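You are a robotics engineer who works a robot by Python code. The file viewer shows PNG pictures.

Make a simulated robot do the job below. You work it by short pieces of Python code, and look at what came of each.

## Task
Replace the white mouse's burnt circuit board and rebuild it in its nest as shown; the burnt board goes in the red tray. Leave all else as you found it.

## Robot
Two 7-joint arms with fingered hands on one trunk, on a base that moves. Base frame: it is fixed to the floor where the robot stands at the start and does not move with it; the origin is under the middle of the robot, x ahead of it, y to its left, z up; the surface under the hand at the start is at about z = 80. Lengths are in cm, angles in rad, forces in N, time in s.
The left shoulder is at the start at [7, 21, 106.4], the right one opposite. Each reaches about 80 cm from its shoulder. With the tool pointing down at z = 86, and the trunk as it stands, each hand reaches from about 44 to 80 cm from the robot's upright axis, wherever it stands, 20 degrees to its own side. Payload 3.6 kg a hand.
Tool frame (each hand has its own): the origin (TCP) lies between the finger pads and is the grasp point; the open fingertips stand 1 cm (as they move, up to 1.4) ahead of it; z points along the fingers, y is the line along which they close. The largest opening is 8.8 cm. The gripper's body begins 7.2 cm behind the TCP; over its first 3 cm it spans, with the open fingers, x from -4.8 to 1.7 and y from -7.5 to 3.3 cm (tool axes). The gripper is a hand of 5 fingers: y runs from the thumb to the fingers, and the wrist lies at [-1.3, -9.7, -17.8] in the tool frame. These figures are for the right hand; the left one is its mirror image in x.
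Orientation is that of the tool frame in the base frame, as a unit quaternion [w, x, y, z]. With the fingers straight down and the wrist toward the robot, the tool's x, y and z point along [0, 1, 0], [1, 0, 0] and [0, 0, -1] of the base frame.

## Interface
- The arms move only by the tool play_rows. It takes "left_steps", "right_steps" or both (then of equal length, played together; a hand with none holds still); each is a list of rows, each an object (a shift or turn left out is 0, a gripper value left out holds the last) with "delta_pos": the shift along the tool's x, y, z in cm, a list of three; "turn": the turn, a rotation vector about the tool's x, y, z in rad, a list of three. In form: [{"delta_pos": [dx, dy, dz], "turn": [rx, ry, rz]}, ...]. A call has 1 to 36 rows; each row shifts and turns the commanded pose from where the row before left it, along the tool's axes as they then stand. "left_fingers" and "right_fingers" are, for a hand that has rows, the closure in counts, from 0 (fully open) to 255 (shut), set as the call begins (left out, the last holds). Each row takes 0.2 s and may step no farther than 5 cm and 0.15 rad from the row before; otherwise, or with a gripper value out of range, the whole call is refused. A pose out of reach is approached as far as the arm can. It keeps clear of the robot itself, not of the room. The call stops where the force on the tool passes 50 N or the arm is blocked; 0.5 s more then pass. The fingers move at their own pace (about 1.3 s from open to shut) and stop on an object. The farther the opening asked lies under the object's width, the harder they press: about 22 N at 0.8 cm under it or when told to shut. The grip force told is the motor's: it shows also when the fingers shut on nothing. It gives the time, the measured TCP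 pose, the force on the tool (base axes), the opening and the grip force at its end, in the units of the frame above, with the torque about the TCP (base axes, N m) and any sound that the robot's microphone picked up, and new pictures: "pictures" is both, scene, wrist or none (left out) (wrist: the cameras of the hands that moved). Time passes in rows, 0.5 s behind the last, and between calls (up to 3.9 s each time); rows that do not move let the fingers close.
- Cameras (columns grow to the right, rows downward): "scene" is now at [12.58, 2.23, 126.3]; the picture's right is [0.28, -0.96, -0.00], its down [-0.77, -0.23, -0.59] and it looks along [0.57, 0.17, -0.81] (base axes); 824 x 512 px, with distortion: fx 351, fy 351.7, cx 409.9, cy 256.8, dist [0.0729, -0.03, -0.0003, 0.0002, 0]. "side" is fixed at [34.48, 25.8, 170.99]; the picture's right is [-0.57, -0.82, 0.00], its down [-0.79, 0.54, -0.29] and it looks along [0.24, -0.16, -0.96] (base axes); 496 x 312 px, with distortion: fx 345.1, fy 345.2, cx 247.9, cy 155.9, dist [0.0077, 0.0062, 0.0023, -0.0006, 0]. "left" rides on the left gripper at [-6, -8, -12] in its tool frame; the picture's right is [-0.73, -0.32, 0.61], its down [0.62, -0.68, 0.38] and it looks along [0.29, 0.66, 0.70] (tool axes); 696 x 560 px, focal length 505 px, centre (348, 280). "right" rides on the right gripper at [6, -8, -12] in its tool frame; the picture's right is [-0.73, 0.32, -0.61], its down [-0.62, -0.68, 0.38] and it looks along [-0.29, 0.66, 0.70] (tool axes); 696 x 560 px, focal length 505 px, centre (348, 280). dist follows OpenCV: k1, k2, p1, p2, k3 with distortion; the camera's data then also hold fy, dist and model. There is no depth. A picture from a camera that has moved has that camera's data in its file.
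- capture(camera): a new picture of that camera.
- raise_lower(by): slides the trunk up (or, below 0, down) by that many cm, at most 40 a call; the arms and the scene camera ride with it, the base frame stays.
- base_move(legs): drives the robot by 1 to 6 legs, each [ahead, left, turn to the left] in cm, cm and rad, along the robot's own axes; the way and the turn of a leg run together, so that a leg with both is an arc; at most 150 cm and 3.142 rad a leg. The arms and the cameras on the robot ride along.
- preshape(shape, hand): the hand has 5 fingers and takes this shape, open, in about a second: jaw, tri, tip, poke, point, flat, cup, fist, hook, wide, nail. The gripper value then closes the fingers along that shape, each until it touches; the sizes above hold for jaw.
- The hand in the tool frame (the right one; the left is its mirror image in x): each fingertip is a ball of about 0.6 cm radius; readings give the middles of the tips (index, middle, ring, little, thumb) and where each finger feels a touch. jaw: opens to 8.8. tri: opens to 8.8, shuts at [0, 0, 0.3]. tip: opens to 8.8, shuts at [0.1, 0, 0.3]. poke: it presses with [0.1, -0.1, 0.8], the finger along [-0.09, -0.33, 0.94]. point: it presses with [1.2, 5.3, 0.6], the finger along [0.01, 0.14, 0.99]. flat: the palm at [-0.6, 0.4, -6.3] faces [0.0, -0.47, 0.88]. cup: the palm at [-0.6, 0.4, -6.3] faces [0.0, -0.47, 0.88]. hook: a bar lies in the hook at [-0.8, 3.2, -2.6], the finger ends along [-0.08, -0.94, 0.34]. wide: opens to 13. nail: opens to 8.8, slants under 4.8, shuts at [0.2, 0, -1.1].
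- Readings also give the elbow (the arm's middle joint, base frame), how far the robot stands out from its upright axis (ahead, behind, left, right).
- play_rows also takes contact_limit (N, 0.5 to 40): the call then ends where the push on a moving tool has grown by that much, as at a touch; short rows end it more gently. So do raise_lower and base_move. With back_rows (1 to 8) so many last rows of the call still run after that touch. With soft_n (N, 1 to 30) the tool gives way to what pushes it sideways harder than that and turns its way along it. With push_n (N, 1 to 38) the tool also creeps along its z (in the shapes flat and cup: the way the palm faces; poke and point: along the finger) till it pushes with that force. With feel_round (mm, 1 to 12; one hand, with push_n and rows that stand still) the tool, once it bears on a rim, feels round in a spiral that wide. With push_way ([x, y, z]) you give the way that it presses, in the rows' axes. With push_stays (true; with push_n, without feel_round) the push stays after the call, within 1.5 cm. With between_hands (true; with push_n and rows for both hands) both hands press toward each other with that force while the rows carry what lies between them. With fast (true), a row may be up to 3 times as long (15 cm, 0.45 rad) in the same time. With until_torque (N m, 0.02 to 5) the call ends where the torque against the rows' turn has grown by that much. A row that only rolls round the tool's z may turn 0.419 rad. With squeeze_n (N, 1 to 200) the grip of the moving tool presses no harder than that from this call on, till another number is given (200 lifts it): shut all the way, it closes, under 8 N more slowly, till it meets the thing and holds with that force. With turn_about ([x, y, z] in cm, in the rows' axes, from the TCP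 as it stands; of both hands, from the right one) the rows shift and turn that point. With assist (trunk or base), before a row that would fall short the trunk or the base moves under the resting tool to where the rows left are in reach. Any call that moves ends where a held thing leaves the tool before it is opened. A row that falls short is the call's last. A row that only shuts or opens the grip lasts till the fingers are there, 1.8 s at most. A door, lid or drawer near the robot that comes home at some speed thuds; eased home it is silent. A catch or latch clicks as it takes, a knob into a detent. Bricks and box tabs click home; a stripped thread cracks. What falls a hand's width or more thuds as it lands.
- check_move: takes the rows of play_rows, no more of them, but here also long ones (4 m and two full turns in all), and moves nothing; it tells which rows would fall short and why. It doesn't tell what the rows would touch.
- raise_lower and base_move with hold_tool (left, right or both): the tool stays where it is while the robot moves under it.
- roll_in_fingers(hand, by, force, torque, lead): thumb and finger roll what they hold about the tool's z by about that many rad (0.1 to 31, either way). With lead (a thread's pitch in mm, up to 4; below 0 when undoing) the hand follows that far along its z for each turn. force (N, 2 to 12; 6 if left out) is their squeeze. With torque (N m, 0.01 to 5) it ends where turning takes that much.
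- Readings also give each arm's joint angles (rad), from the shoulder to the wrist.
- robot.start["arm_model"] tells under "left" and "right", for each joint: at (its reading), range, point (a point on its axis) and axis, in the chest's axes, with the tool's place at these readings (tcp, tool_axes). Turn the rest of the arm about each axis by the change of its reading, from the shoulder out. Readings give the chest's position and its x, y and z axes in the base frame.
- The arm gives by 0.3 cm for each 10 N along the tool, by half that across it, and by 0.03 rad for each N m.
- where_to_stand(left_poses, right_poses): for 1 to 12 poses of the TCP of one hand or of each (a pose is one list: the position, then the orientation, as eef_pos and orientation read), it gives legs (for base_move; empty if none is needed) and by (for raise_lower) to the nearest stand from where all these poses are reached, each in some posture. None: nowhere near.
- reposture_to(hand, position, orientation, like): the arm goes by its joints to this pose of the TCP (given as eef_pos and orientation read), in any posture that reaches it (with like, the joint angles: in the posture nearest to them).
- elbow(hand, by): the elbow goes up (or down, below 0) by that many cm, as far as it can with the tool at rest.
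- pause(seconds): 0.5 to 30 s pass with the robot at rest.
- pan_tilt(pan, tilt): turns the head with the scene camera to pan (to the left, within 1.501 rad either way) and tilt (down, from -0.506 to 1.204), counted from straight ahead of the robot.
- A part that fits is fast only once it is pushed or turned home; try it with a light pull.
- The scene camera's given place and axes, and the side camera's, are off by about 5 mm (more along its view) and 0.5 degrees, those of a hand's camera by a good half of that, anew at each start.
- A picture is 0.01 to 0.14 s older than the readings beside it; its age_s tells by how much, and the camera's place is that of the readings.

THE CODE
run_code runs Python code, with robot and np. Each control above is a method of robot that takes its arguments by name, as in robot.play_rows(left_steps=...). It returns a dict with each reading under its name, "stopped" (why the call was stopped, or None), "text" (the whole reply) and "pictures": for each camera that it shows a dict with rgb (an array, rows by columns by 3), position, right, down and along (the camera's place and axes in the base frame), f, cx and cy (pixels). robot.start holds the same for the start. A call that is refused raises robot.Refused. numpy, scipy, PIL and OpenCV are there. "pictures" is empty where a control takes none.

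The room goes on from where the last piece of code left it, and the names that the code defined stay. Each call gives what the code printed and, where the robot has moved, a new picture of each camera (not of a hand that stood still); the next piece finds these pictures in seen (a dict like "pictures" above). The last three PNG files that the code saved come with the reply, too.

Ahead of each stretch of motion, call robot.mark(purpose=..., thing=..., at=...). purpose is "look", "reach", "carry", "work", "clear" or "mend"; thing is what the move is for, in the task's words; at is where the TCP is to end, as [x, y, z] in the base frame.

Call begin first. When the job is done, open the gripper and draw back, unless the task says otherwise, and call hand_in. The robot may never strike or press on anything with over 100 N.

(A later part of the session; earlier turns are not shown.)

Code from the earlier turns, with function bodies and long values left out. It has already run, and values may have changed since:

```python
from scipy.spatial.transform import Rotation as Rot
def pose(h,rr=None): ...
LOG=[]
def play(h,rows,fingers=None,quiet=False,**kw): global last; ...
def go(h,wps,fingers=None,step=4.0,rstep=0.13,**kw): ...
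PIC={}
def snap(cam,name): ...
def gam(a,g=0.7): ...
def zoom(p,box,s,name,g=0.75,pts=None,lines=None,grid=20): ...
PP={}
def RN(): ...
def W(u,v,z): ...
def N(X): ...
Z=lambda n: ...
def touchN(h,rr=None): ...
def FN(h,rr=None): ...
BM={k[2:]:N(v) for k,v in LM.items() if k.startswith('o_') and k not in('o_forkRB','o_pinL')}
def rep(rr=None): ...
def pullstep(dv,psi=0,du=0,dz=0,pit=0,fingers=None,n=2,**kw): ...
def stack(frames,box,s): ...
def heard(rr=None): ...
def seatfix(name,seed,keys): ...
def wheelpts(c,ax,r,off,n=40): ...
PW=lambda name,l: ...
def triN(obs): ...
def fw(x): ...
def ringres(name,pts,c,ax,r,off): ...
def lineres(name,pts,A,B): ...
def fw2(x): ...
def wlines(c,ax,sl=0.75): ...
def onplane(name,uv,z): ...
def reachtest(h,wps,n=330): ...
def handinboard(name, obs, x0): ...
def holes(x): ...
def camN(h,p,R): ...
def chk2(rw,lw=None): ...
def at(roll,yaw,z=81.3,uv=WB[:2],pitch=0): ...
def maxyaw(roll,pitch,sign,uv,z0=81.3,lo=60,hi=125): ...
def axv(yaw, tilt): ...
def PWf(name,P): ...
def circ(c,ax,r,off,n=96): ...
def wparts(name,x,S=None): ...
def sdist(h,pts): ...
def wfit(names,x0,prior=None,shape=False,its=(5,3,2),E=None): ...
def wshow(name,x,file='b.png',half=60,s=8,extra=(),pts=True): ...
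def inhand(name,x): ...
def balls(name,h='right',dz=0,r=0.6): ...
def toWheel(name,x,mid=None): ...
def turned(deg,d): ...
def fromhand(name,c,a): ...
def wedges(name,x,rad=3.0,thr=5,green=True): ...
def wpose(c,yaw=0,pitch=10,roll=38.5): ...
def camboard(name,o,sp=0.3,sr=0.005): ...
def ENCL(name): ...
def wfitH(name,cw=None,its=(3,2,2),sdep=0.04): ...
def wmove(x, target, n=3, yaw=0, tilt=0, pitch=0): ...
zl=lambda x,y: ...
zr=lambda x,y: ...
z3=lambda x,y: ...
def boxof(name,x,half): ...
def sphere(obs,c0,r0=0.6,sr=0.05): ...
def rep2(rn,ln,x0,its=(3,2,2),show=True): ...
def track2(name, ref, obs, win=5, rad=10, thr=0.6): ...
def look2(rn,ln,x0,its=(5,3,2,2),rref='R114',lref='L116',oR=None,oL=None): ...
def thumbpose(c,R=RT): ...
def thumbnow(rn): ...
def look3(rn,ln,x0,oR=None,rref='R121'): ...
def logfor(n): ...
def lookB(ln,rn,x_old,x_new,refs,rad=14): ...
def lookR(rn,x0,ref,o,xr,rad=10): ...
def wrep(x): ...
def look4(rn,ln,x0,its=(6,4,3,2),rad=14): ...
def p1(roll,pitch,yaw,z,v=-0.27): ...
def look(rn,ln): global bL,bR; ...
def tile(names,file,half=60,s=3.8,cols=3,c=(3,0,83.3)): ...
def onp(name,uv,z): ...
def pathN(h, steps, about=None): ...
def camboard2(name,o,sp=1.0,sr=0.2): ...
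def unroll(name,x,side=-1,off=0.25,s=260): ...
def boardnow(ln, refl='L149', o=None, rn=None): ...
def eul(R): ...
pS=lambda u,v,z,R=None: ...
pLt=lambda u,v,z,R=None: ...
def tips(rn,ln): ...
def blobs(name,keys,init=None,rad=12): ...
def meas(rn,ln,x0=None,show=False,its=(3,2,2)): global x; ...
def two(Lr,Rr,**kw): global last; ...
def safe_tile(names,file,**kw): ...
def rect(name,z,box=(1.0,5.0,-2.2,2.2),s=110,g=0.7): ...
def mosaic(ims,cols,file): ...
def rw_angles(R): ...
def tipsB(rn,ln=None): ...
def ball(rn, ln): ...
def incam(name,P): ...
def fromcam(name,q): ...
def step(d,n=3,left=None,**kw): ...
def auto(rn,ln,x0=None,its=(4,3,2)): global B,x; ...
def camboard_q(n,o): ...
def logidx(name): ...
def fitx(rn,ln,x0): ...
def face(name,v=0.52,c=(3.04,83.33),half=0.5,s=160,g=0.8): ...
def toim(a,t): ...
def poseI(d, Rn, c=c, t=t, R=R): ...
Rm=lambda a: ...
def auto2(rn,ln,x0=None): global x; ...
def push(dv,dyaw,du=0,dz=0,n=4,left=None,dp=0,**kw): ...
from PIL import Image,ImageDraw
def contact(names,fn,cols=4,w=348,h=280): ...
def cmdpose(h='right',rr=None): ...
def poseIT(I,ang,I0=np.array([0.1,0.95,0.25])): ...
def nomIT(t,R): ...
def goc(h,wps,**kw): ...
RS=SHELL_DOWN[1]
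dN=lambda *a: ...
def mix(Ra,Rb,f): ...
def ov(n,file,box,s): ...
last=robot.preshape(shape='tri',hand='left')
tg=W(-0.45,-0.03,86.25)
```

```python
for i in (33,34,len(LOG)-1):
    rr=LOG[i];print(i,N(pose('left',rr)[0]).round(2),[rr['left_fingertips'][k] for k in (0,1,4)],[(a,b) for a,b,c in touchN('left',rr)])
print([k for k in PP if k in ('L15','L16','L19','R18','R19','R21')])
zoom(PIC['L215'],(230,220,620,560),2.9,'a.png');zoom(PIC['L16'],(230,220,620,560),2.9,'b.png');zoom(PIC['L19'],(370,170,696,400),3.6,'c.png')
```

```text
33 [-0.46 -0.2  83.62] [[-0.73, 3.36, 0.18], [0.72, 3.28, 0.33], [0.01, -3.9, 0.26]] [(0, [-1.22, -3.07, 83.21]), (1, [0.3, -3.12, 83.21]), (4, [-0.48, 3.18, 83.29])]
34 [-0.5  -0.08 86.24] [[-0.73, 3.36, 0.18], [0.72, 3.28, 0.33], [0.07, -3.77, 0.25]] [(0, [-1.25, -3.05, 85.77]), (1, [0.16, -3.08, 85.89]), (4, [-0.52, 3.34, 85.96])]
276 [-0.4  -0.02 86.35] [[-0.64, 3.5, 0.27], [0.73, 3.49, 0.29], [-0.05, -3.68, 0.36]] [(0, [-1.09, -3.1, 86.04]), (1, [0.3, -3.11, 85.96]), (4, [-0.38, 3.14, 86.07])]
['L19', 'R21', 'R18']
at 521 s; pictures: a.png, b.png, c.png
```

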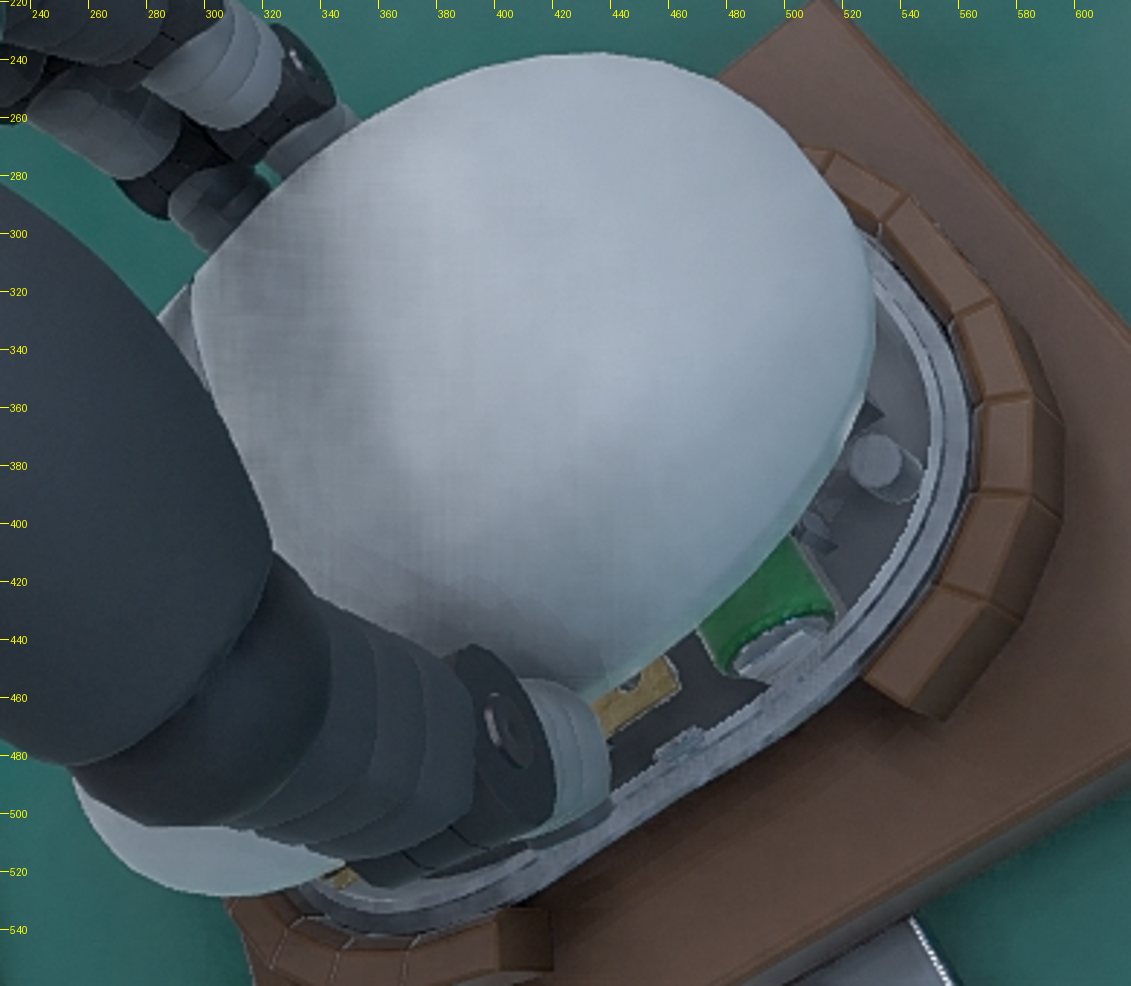

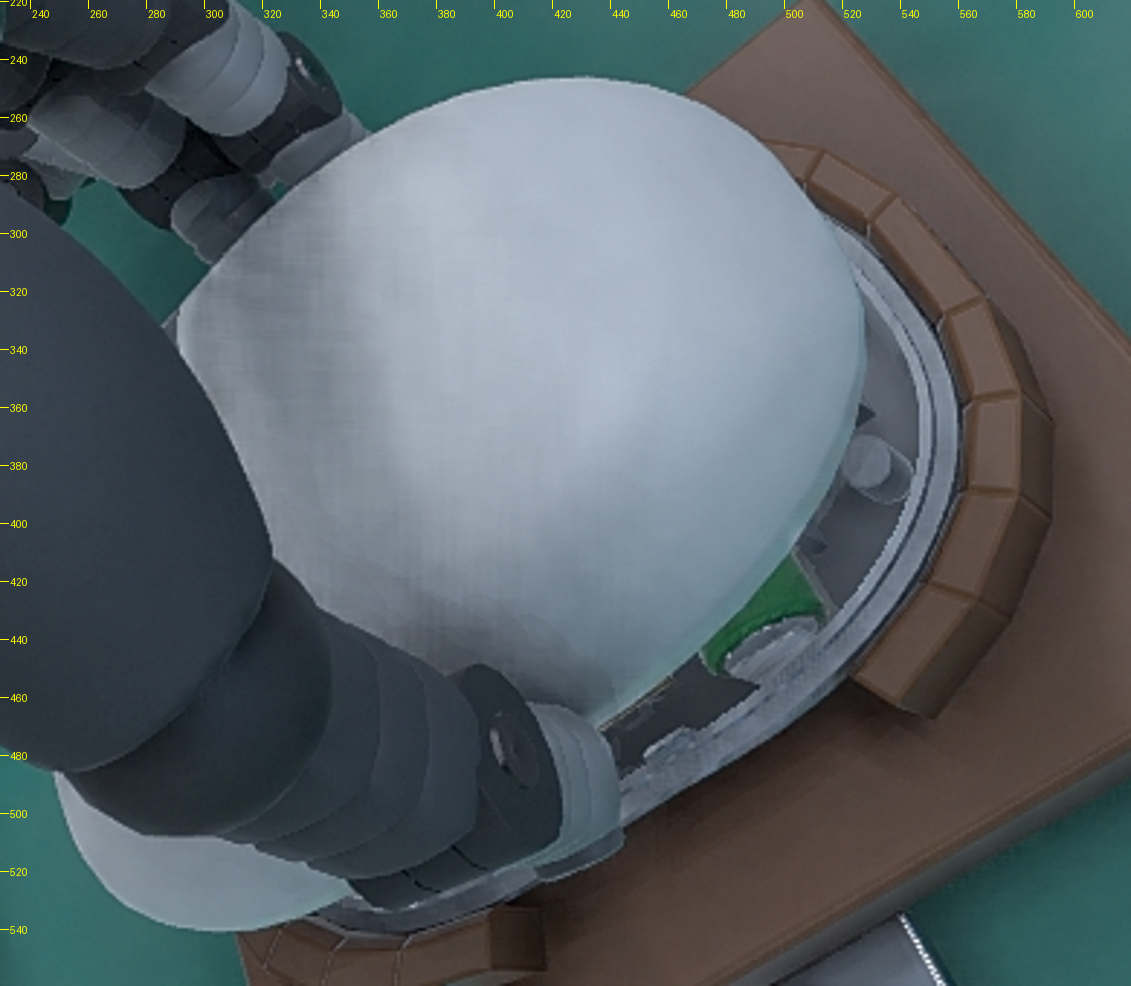

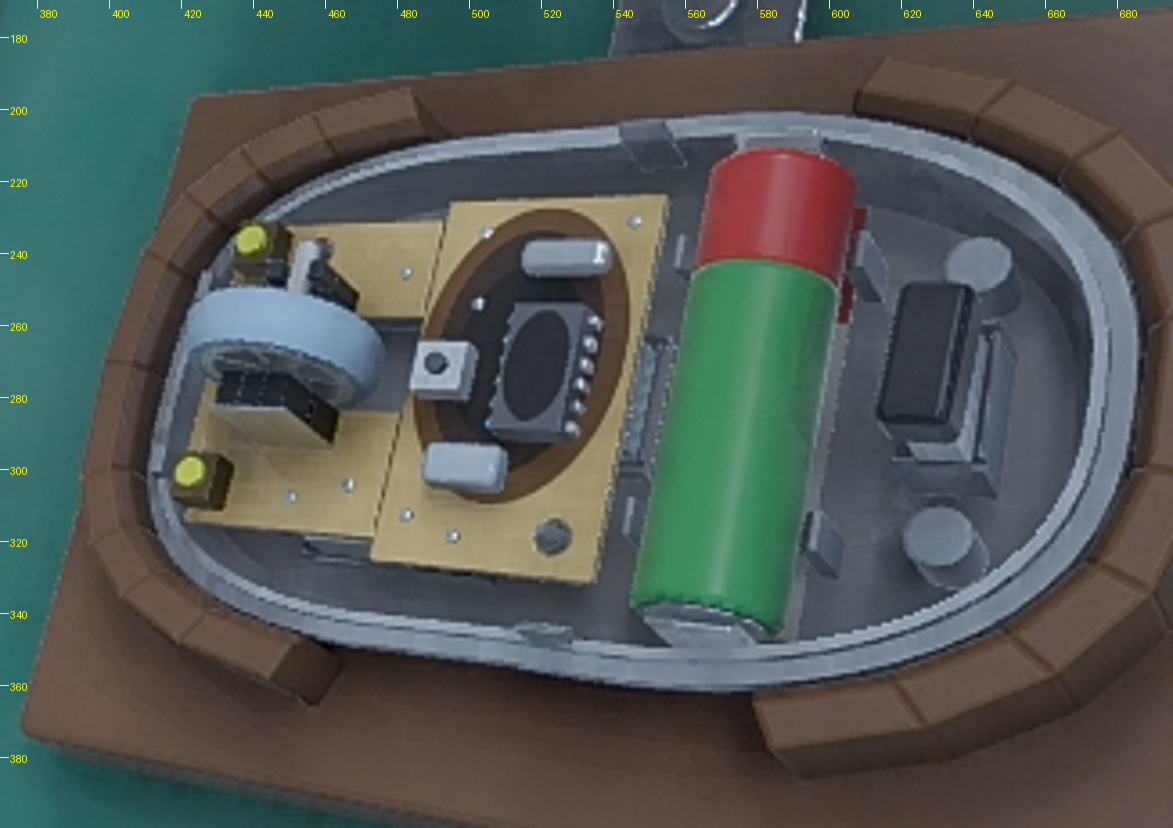

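```python
from scipy.ndimage import map_coordinates,gaussian_filter
from scipy.optimize import least_squares
# rough outline of the rim, from the view of the open base
zp=[(800,112),(700,118),(600,127),(500,135),(400,153),(320,183),(260,225),(205,280),(175,360),(900,125),(1000,163),(1080,225),(1125,290),(1140,370)]
O=np.array([onp('L19',(370+a/3.6-0.5,170+b/3.6-0.5),82.7) for a,b in zp]);print(O[:,:2])
def edge(n,p,nv,r=16):
    g=gaussian_filter(PIC[n]['rgb'][...,0].astype(float)*0.5+PIC[n]['rgb'][...,2]*0.5,0.7);ts=np.arange(-r,r,0.1)
    v=map_coordinates(g,[p[1]+ts*nv[1],p[0]+ts*nv[0]],order=1);d=-np.gradient(v);k=np.argmax(d);return p+ts[k]*nv,d[k]*10
# silhouette of the shell in L16 (pixels), with a rough height over the rim for each point
S16=[((330,283),1.9),((355,267),2.0),((385,254),1.9),((415,247),1.7),((445,248),1.3),((470,254),0.9),((492,269),0.5),((510,290),0.25),((523,313),0.1),((528,340),0.05),((524,366),0.05),((515,390),0.05),((500,413),0.05),((480,437),0.05),((460,454),0.05),((445,465),0.05),((340,533),0.05),((315,539),0.05),((292,540),0.05),((272,532),0.05),((258,516),0.05),((250,497),0.1)]
pp=np.array([a for a,_ in S16],float);tan=np.gradient(pp,axis=0);tan[15]=pp[15]-pp[14];tan[16]=pp[17]-pp[16];tan/=np.linalg.norm(tan,axis=1)[:,None];nv=np.c_[tan[:,1],-tan[:,0]]
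E={n:np.array([edge(n,p,v,r=(5 if n in('L16','L15') else 15))[0] for p,v in zip(pp,nv)]) for n in ('L15','L16','L214','L215')}
for n in E: print(n,((E[n]-E['L16'])*nv).sum(1).round(1))
zoom(PIC['L215'],(230,220,620,560),2.9,'a.png',pts=E['L215']);zoom(PIC['L15'],(230,220,620,560),2.9,'b.png',pts=E['L15'])
```

```text
[[-2.04 -3.06]
 [-1.01 -3.07]
 [ 0.08 -3.03]
 [ 1.26 -3.01]
 [ 2.5  -2.85]
 [ 3.51 -2.49]
 [ 4.22 -1.92]
 [ 4.83 -1.16]
 [ 4.96 -0.04]
 [-3.02 -2.84]
 [-3.97 -2.35]
 [-4.7  -1.66]
 [-5.12 -0.98]
 [-5.3  -0.2 ]]
L15 [-1.  -1.2  0.  -0.2  0.   0.8  1.1  1.6 -2.2  2.1  3.1 -4.9  2.5  0.4  1.3  0.2 -3.1  1.   0.8 -0.5 -2.1 -1.4]
L16 [0. 0. 0. 0. 0. 0. 0. 0. 0. 0. 0. 0. 0. 0. 0. 0. 0. 0. 0. 0. 0. 0.]
L214 [  3.6   4.5   6.4   7.1   8.1   8.7   8.1   7.5   3.7   0.8  -4.4 -10.2 -13.1  -5.7  -6.9  -8.6 -11.3 -12.2 -12.1 -11.   -8.3  -4.4]
L215 [  3.6   4.7   6.4   7.8   9.1   9.5   8.8   8.4   9.6   3.8  -0.2  -3.4  -5.   -6.6   6.5   5.  -10.3 -12.2 -12.1 -11.3  -9.5  -6.5]
at 521 s; pictures: a.png, b.png
```

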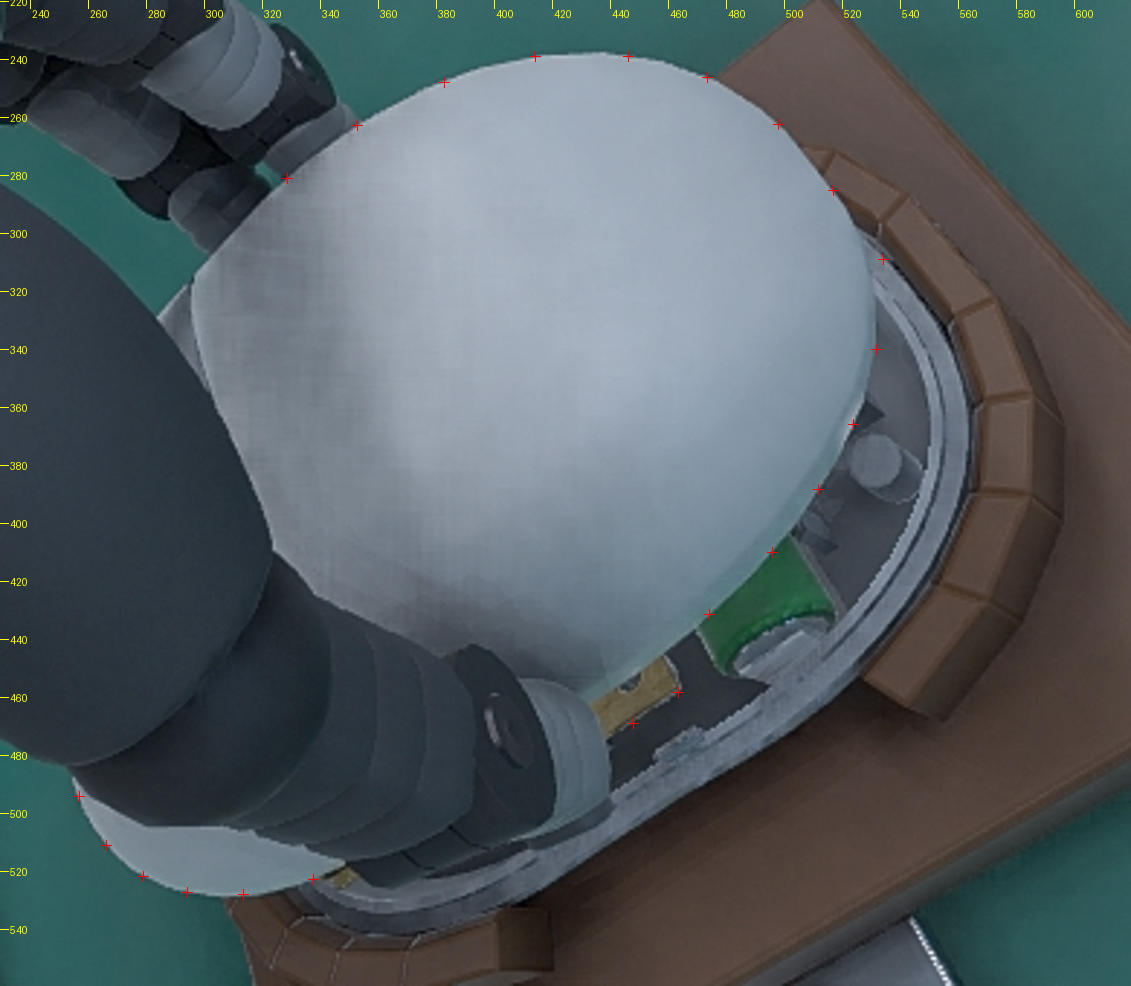

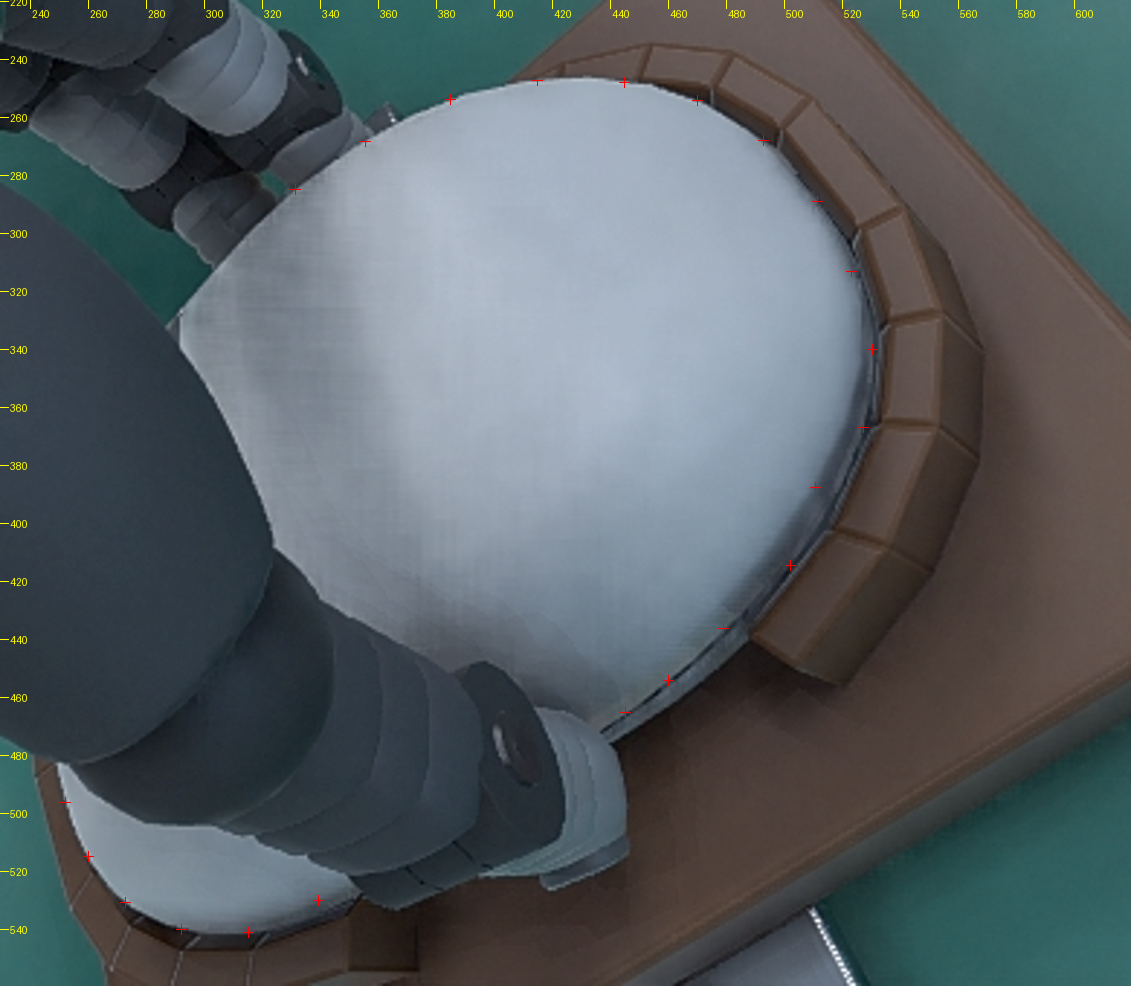

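```python
d=((E['L215']-E['L16'])*nv).sum(1);d[8]=6.0;d[14]=-7.5;d[15]=-8.7
PP['L16']=np.zeros(6);PP['L15']=np.zeros(6);PP['L215']=np.zeros(6)
zr=82.75+(86.24-83.62)
P16=np.array([onp('L16',e,zr+h) for e,(_,h) in zip(E['L16'],S16)])
c16=np.array([0,0.1,zr])
def mv(P,e,c): return (P-c)@Rot.from_rotvec(np.radians(e[3:6])).as_matrix().T+c+e[:3]
def resL(e): return ((PWf('L16',mv(P16,e,c16))-PWf('L16',P16))*nv).sum(1)-d
s=least_squares(lambda e:np.r_[resL(e)/0.5,e[:3]/0.3,e[3:]/2],np.zeros(6),loss='soft_l1');print('in hand',s.x.round(2),resL(s.x).round(1))
print(np.sqrt(np.diag(np.linalg.inv(s.jac.T@s.jac))).round(2))
# right camera, tied to the board
o={k:np.array([110+a/7.5-0.5,175+b/7.5-0.5]) for k,(a,b) in dict(s3=(263,633),s4=(534,574),s2=(484,477),s1=(653,495),dpi=(476,336),swR=(954,425),l3=(339,187),l2=(435,195),RL=(80,188),RR=(229,688),stR=(640,613)).items()}
camboard('R212',o)
print(np.abs(PIC['R212']['position']-np.array(PIC['R215']['position'])))
PP['R215']=PP['R212'].copy()
zoom(PIC['R215'],(0,170,290,310),4.4,'a.png')
for a,b in (('L16','L215'),('L15','L215')): print(a,N(PIC[a]['left_pose'][0]).round(2),b,N(PIC[b]['left_pose'][0]).round(2),np.degrees(RN().T@Rot.from_matrix(PIC[b]['left_pose'][1]@PIC[a]['left_pose'][1].T).as_rotvec()).round(2))
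```

```text
in hand [-0.21 -0.27 -0.14  0.63 -0.78  0.42] [ 0.3  0.1 -0.2  0.1 -0.2 -0.1  0.2 -0.2  0.3 -0.6  0.2  0.5 -0.  -0.1 -0.5  0.3 -0.9  0.8  0.  -0.   0.5 -1.1]
[0.01 0.04 0.06 1.29 0.8  0.86]
R212 [ 0.08  0.06 -0.05] [ 0.19  0.14 -0.  ] {'s3': [0.1, 0.0], 's4': [0.1, -0.0], 's2': [0.1, -0.3], 's1': [-0.0, -0.1], 'dpi': [0.0, -0.1], 'swR': [0.1, 0.3], 'l3': [-0.5, 0.0], 'l2': [-0.1, 0.1], 'RL': [0.2, 0.1], 'RR': [-0.1, 0.1], 'stR': [-0.1, 0.1]}
[0.02 0.03 0.02]
L16 [-0.5  -0.08 86.24] L215 [-0.4  -0.02 86.35] [-0.24  0.09  0.12]
L15 [-0.46 -0.2  83.62] L215 [-0.4  -0.02 86.35] [-0.24  0.09  0.12]
at 521 s; pictures: a.png
```

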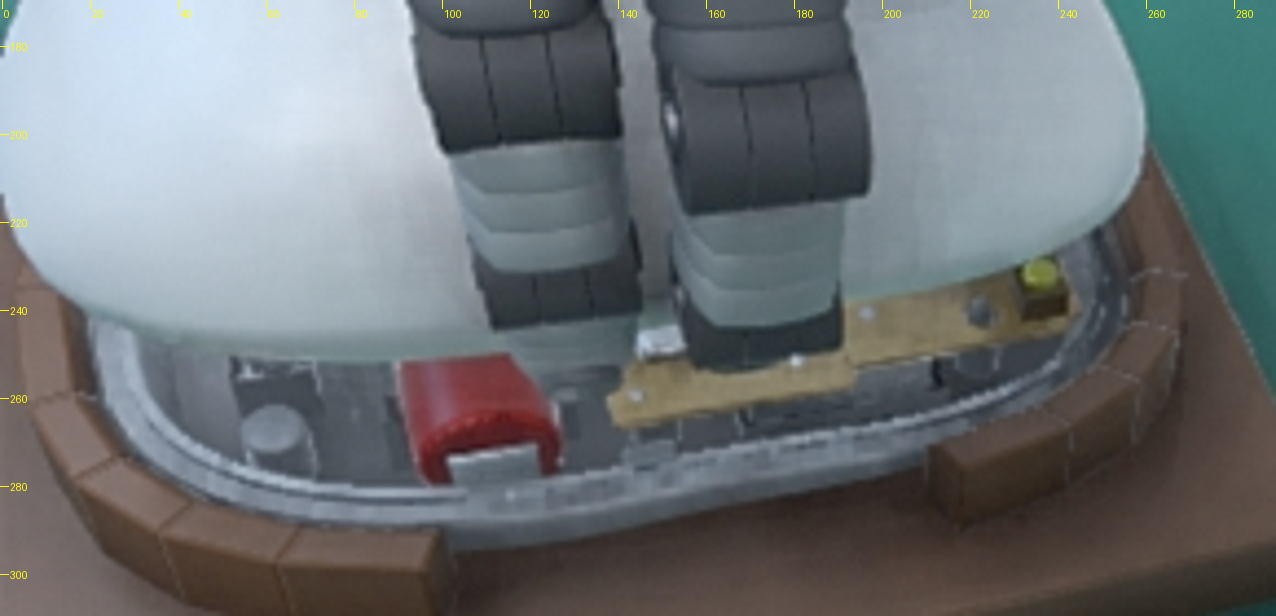

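```python
import cv2
def match(a,b,p,h=11,r=10):
    A=cv2.cvtColor(PIC[a]['rgb'],cv2.COLOR_RGB2GRAY).astype(np.float32);B=cv2.cvtColor(PIC[b]['rgb'],cv2.COLOR_RGB2GRAY).astype(np.float32)
    x_,y_=p;T=A[y_-h:y_+h+1,x_-h:x_+h+1];S=B[y_-h-r:y_+h+r+1,x_-h-r:x_+h+r+1];m=cv2.matchTemplate(S,T,cv2.TM_CCOEFF_NORMED);i,j=np.unravel_index(m.argmax(),m.shape)
    f=lambda a,b,c:0.5*(a-c)/(a-2*b+c)
    return np.array([j-r+f(*m[i,j-1:j+2]),i-r+f(*m[i-1:i+2,j])]),m.max()
feats=[((531,381),82.2,'post'),((496,444),82.9,'batt'),((464,478),82.8,'tab'),((577,358),82.8,'nest'),((577,389),82.8,'nest'),((533,291),82.8,'nest'),((543,450),82.6,'nest'),((404,538),82.6,'nest'),((348,165),80.8,'holder'),((510,226),81.6,'corner')]
Ps=[];Us=[]
for p,z,k in feats:
    try: dd,sc=match('L16','L215',p)
    except Exception as e: print(k,'x');continue
    P=onp('L16',p,z);pred=PWf('L215',[P])[0]-PWf('L16',[P])[0];print(k,dd.round(1),round(float(sc),2),'pred',pred.round(1))
    if sc>0.75: Ps.append(P);Us.append(PWf('L16',[P])[0]+dd)
Ps=np.array(Ps);Us=np.array(Us)
tc=N(PIC['L215']['left_pose'][0])
s2=least_squares(lambda e:np.r_[((PWf('L215',mv(Ps,e,tc))-Us)/0.4).ravel(),e[:3]/0.2,e[3:]/0.4],np.zeros(6),loss='soft_l1');print('scene as seen now, relative to then',s2.x.round(2))
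# right camera: rim of the shell against the outline of the base
from scipy.interpolate import CubicSpline
ang=np.arctan2(np.abs(O[:,1]),O[:,0]);rad=np.hypot(O[:,0],O[:,1]);k=np.argsort(ang);cs_=CubicSpline(np.r_[-ang[k][::-1],ang[k]],np.r_[rad[k][::-1],rad[k]])
aa=np.linspace(-np.pi,0,400);OUT=np.c_[cs_(aa)*np.cos(aa),cs_(aa)*np.sin(aa),np.full(400,82.72)]
e_pred=np.r_[tc-N(PIC['L15']['left_pose'][0])+s.x[:3]-s2.x[:3],s.x[3:]*0.5];print('shell relative to its loose seat',e_pred.round(2))
zoom(PIC['R215'],(0,170,290,310),4.4,'a.png',lines=[PWf('R215',OUT),PWf('R215',mv(OUT,e_pred+[0,0,0.05,0,0,0],np.array([0,0,82.72])))])
PP['R18']=PP['R21'].copy();zoom(PIC['R18'],(10,230,320,490),4,'b.png',lines=[PWf('R18',OUT)])
```

```text
post [3.3 0. ] 0.85 pred [3.1 1.4]
batt [3.4 0.2] 0.8 pred [3.1 1.1]
tab [3.3 0.1] 0.84 pred [3.  0.9]
nest [4.1 0.3] 0.98 pred [3.2 1.5]
nest [4.1 0.4] 0.97 pred [3.2 1.4]
nest [3.8 0.3] 0.9 pred [3.3 1.7]
nest [3.9 0.3] 0.98 pred [3.1 1.2]
nest [3.7 0.1] 0.95 pred [2.8 0.7]
holder [3.7 0.2] 0.83 pred [3.3 1.9]
corner [3.9 0.8] 0.88 pred [3.2 2. ]
scene as seen now, relative to then [-0.03  0.    0.04 -0.08  0.2  -0.09]
shell relative to its loose seat [-0.12 -0.1   2.55  0.31 -0.39  0.21]
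at 521 s; pictures: a.png, b.png
```

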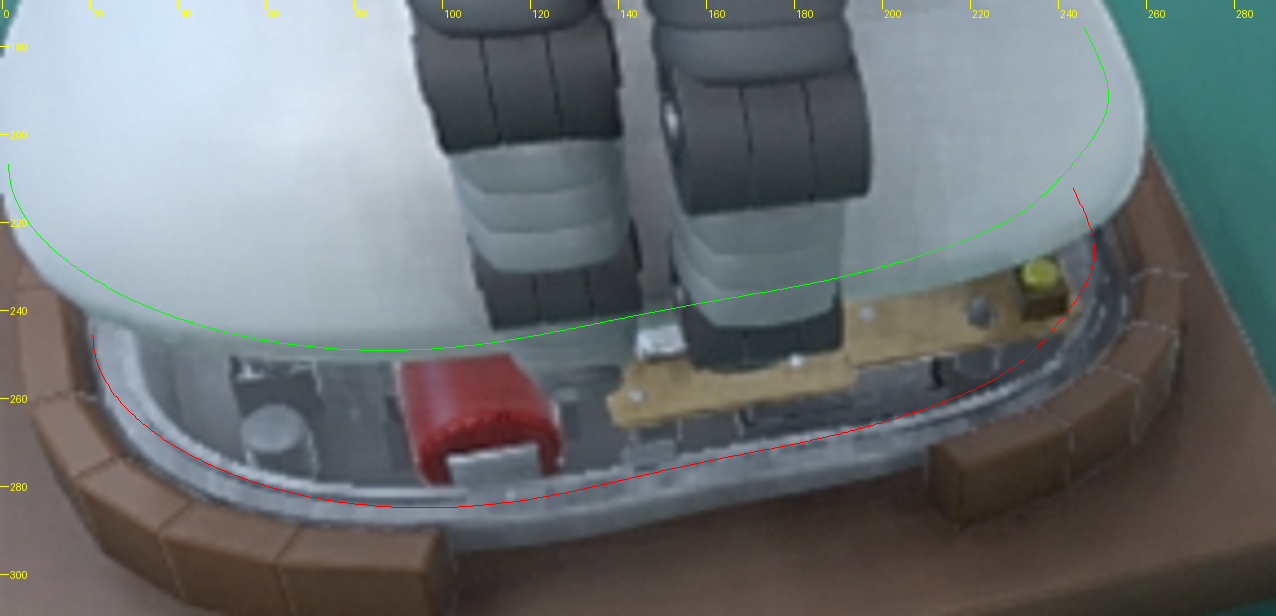

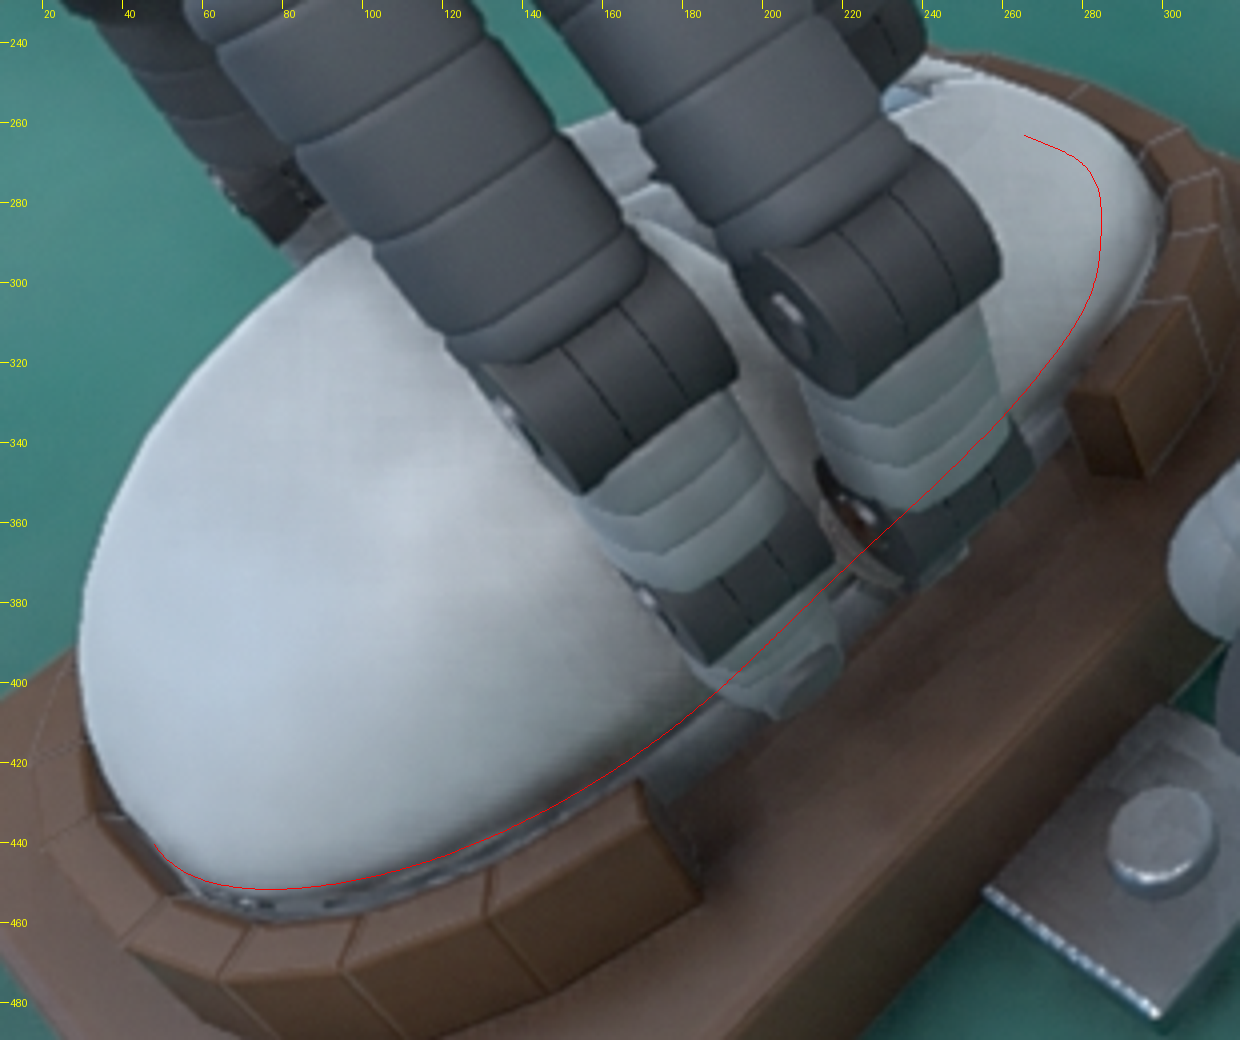

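```python
t,R=pose('left')
robot.mark(purpose='carry',thing="the white mouse's top shell",at=[float(a) for a in W(-0.28,0.08,83.75)])
go('left',[(t+dN(0.12,0.10,-1.0),R,2),(t+dN(0.12,0.10,-2.0),R,3),(t+dN(0.12,0.10,-2.7),R,5)],contact_limit=4,quiet=True)
print(N(pose('left')[0]).round(2),FN('left').round(1),last['left_wrist_torque'],last['left_finger_gap'],last['left_gripper_force'],last['stopped'],[l for l in last['text'].split('\n') if 'heard' in l])
snap('left','L216');snap('right','R216')
zoom(PIC['L216'],(230,220,620,560),2.9,'a.png');zoom(PIC['R216'],(0,130,290,320),4.4,'b.png')
```

```text
[-0.35 -0.05 83.64] [ 0.4 -0.   0.8] [-0.02, 0.01, 0.0] 6.0 8.3 None []
at 523 s; pictures: scene, left, side, a.png, b.png
```

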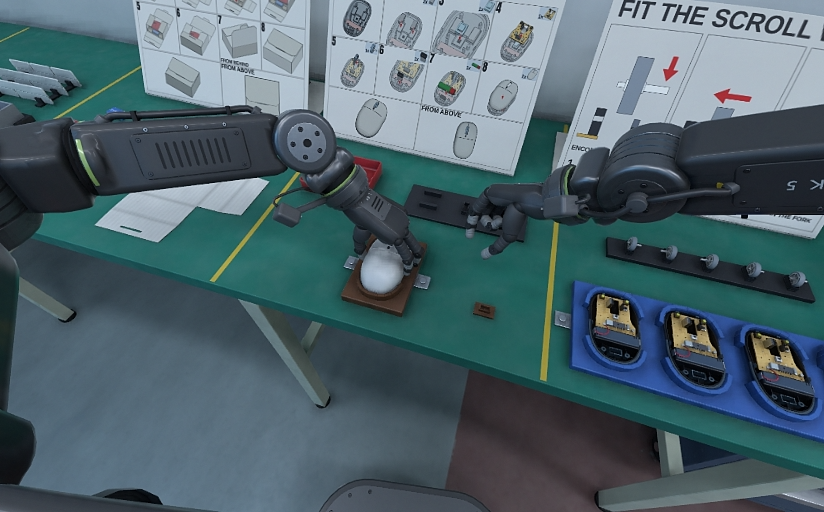

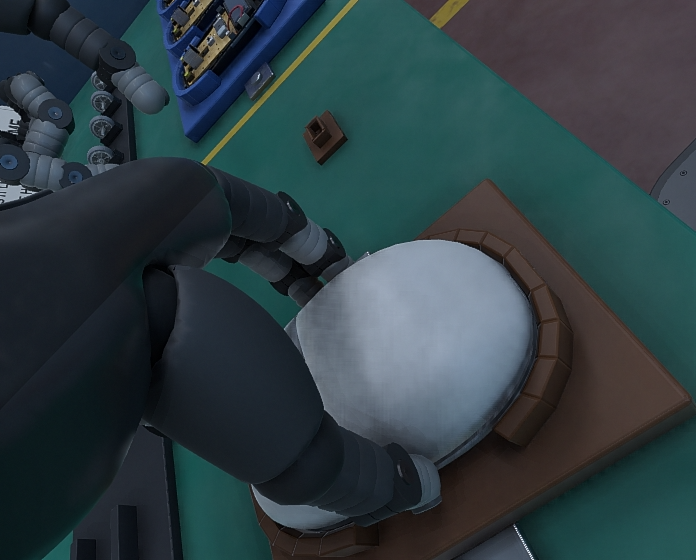

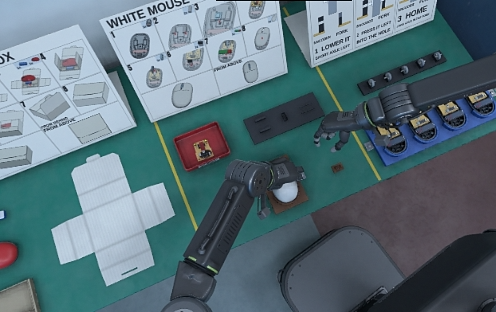

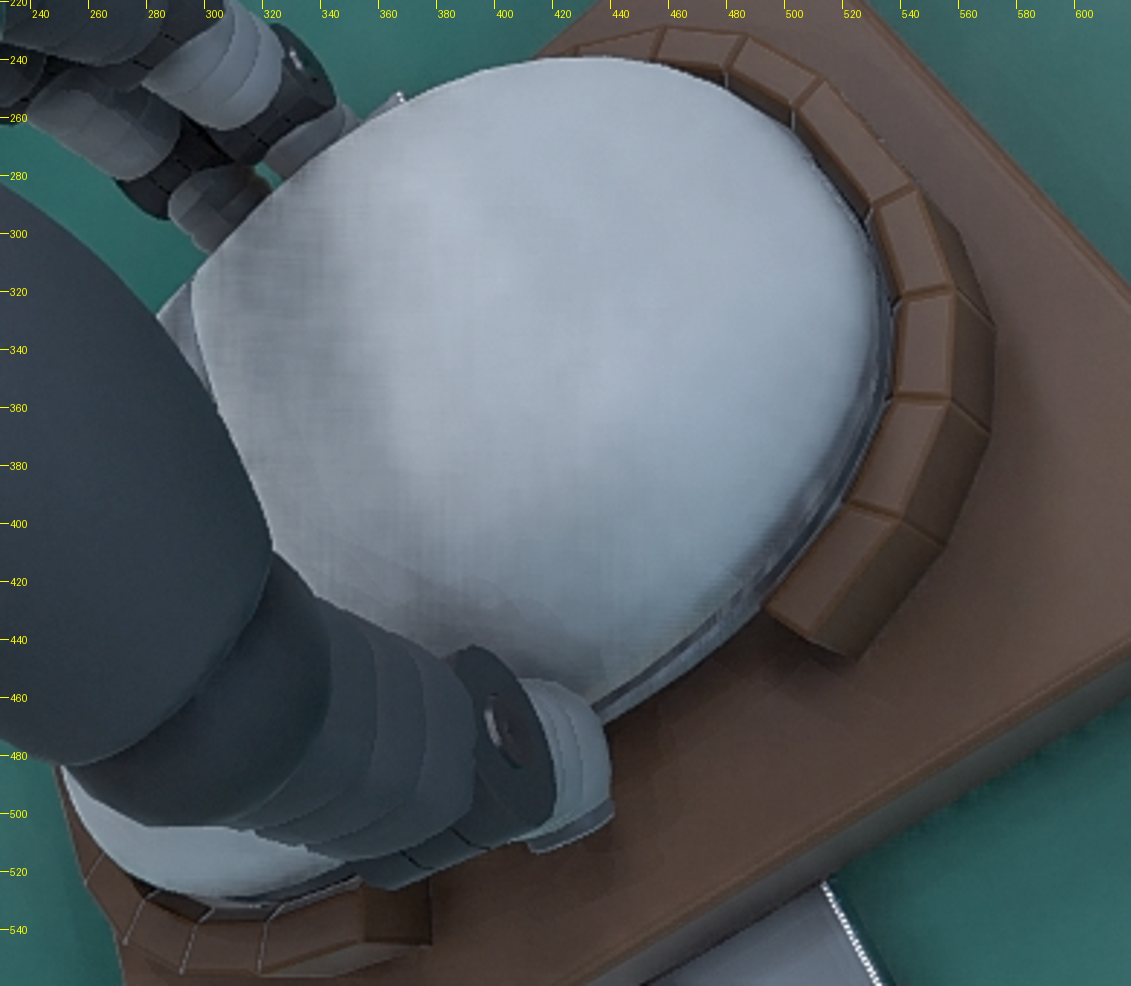

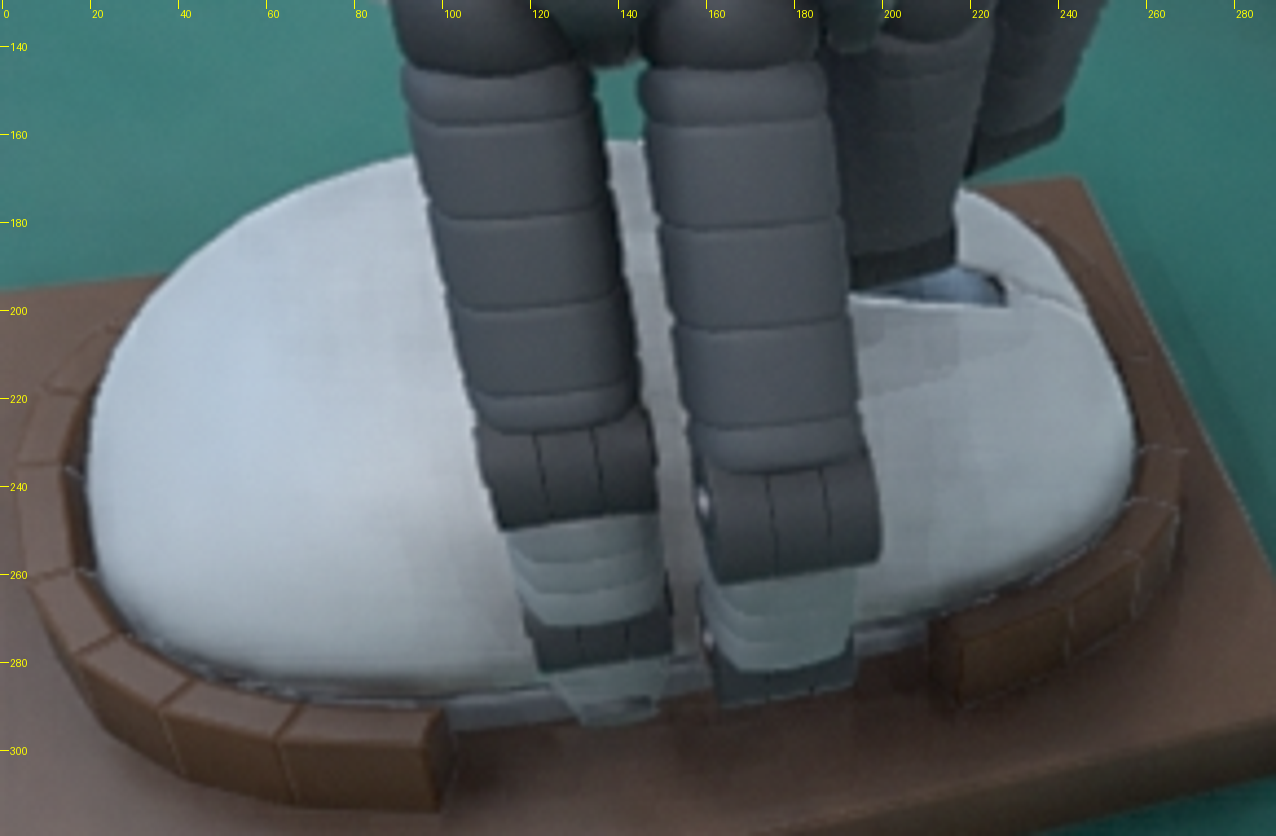

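```python
def repL():
    print(N(pose('left')[0]).round(2),'F',FN('left').round(1),'M',(RN().T@np.array(last['left_wrist_torque'])*100).round(0),'gap',last['left_finger_gap'],last['left_gripper_force'],[(a,b) for a,b,c in touchN('left')],last['stopped'],[l for l in last['text'].split('\n') if 'heard' in l])
t,R=pose('left')
robot.mark(purpose='work',thing="the white mouse's top shell",at=[float(a) for a in t+dN(0.04,0.1,-0.6)])
go('left',[(t+dN(0.04,0.10,-0.1),R,2),(t+dN(0.04,0.10,-0.8),R,6),(t+dN(0.04,0.10,-0.8),R,2)],fingers=125,squeeze_n=18,quiet=True);repL()
snap('left','L217');snap('right','R217')
zoom(PIC['L217'],(230,220,620,560),2.9,'a.png');zoom(PIC['R217'],(0,130,290,320),4.4,'b.png')
```

```text
[-0.26  0.12 83.45] F [ 0.7 -0.3 15.5] M [ 3.  4. -2.] gap 5.36 18.2 [(0, [-0.93, -2.93, 83.17]), (1, [0.52, -3.02, 83.16]), (4, [-0.16, 3.27, 83.19])] None []
at 525 s; pictures: scene, left, side, a.png, b.png
```

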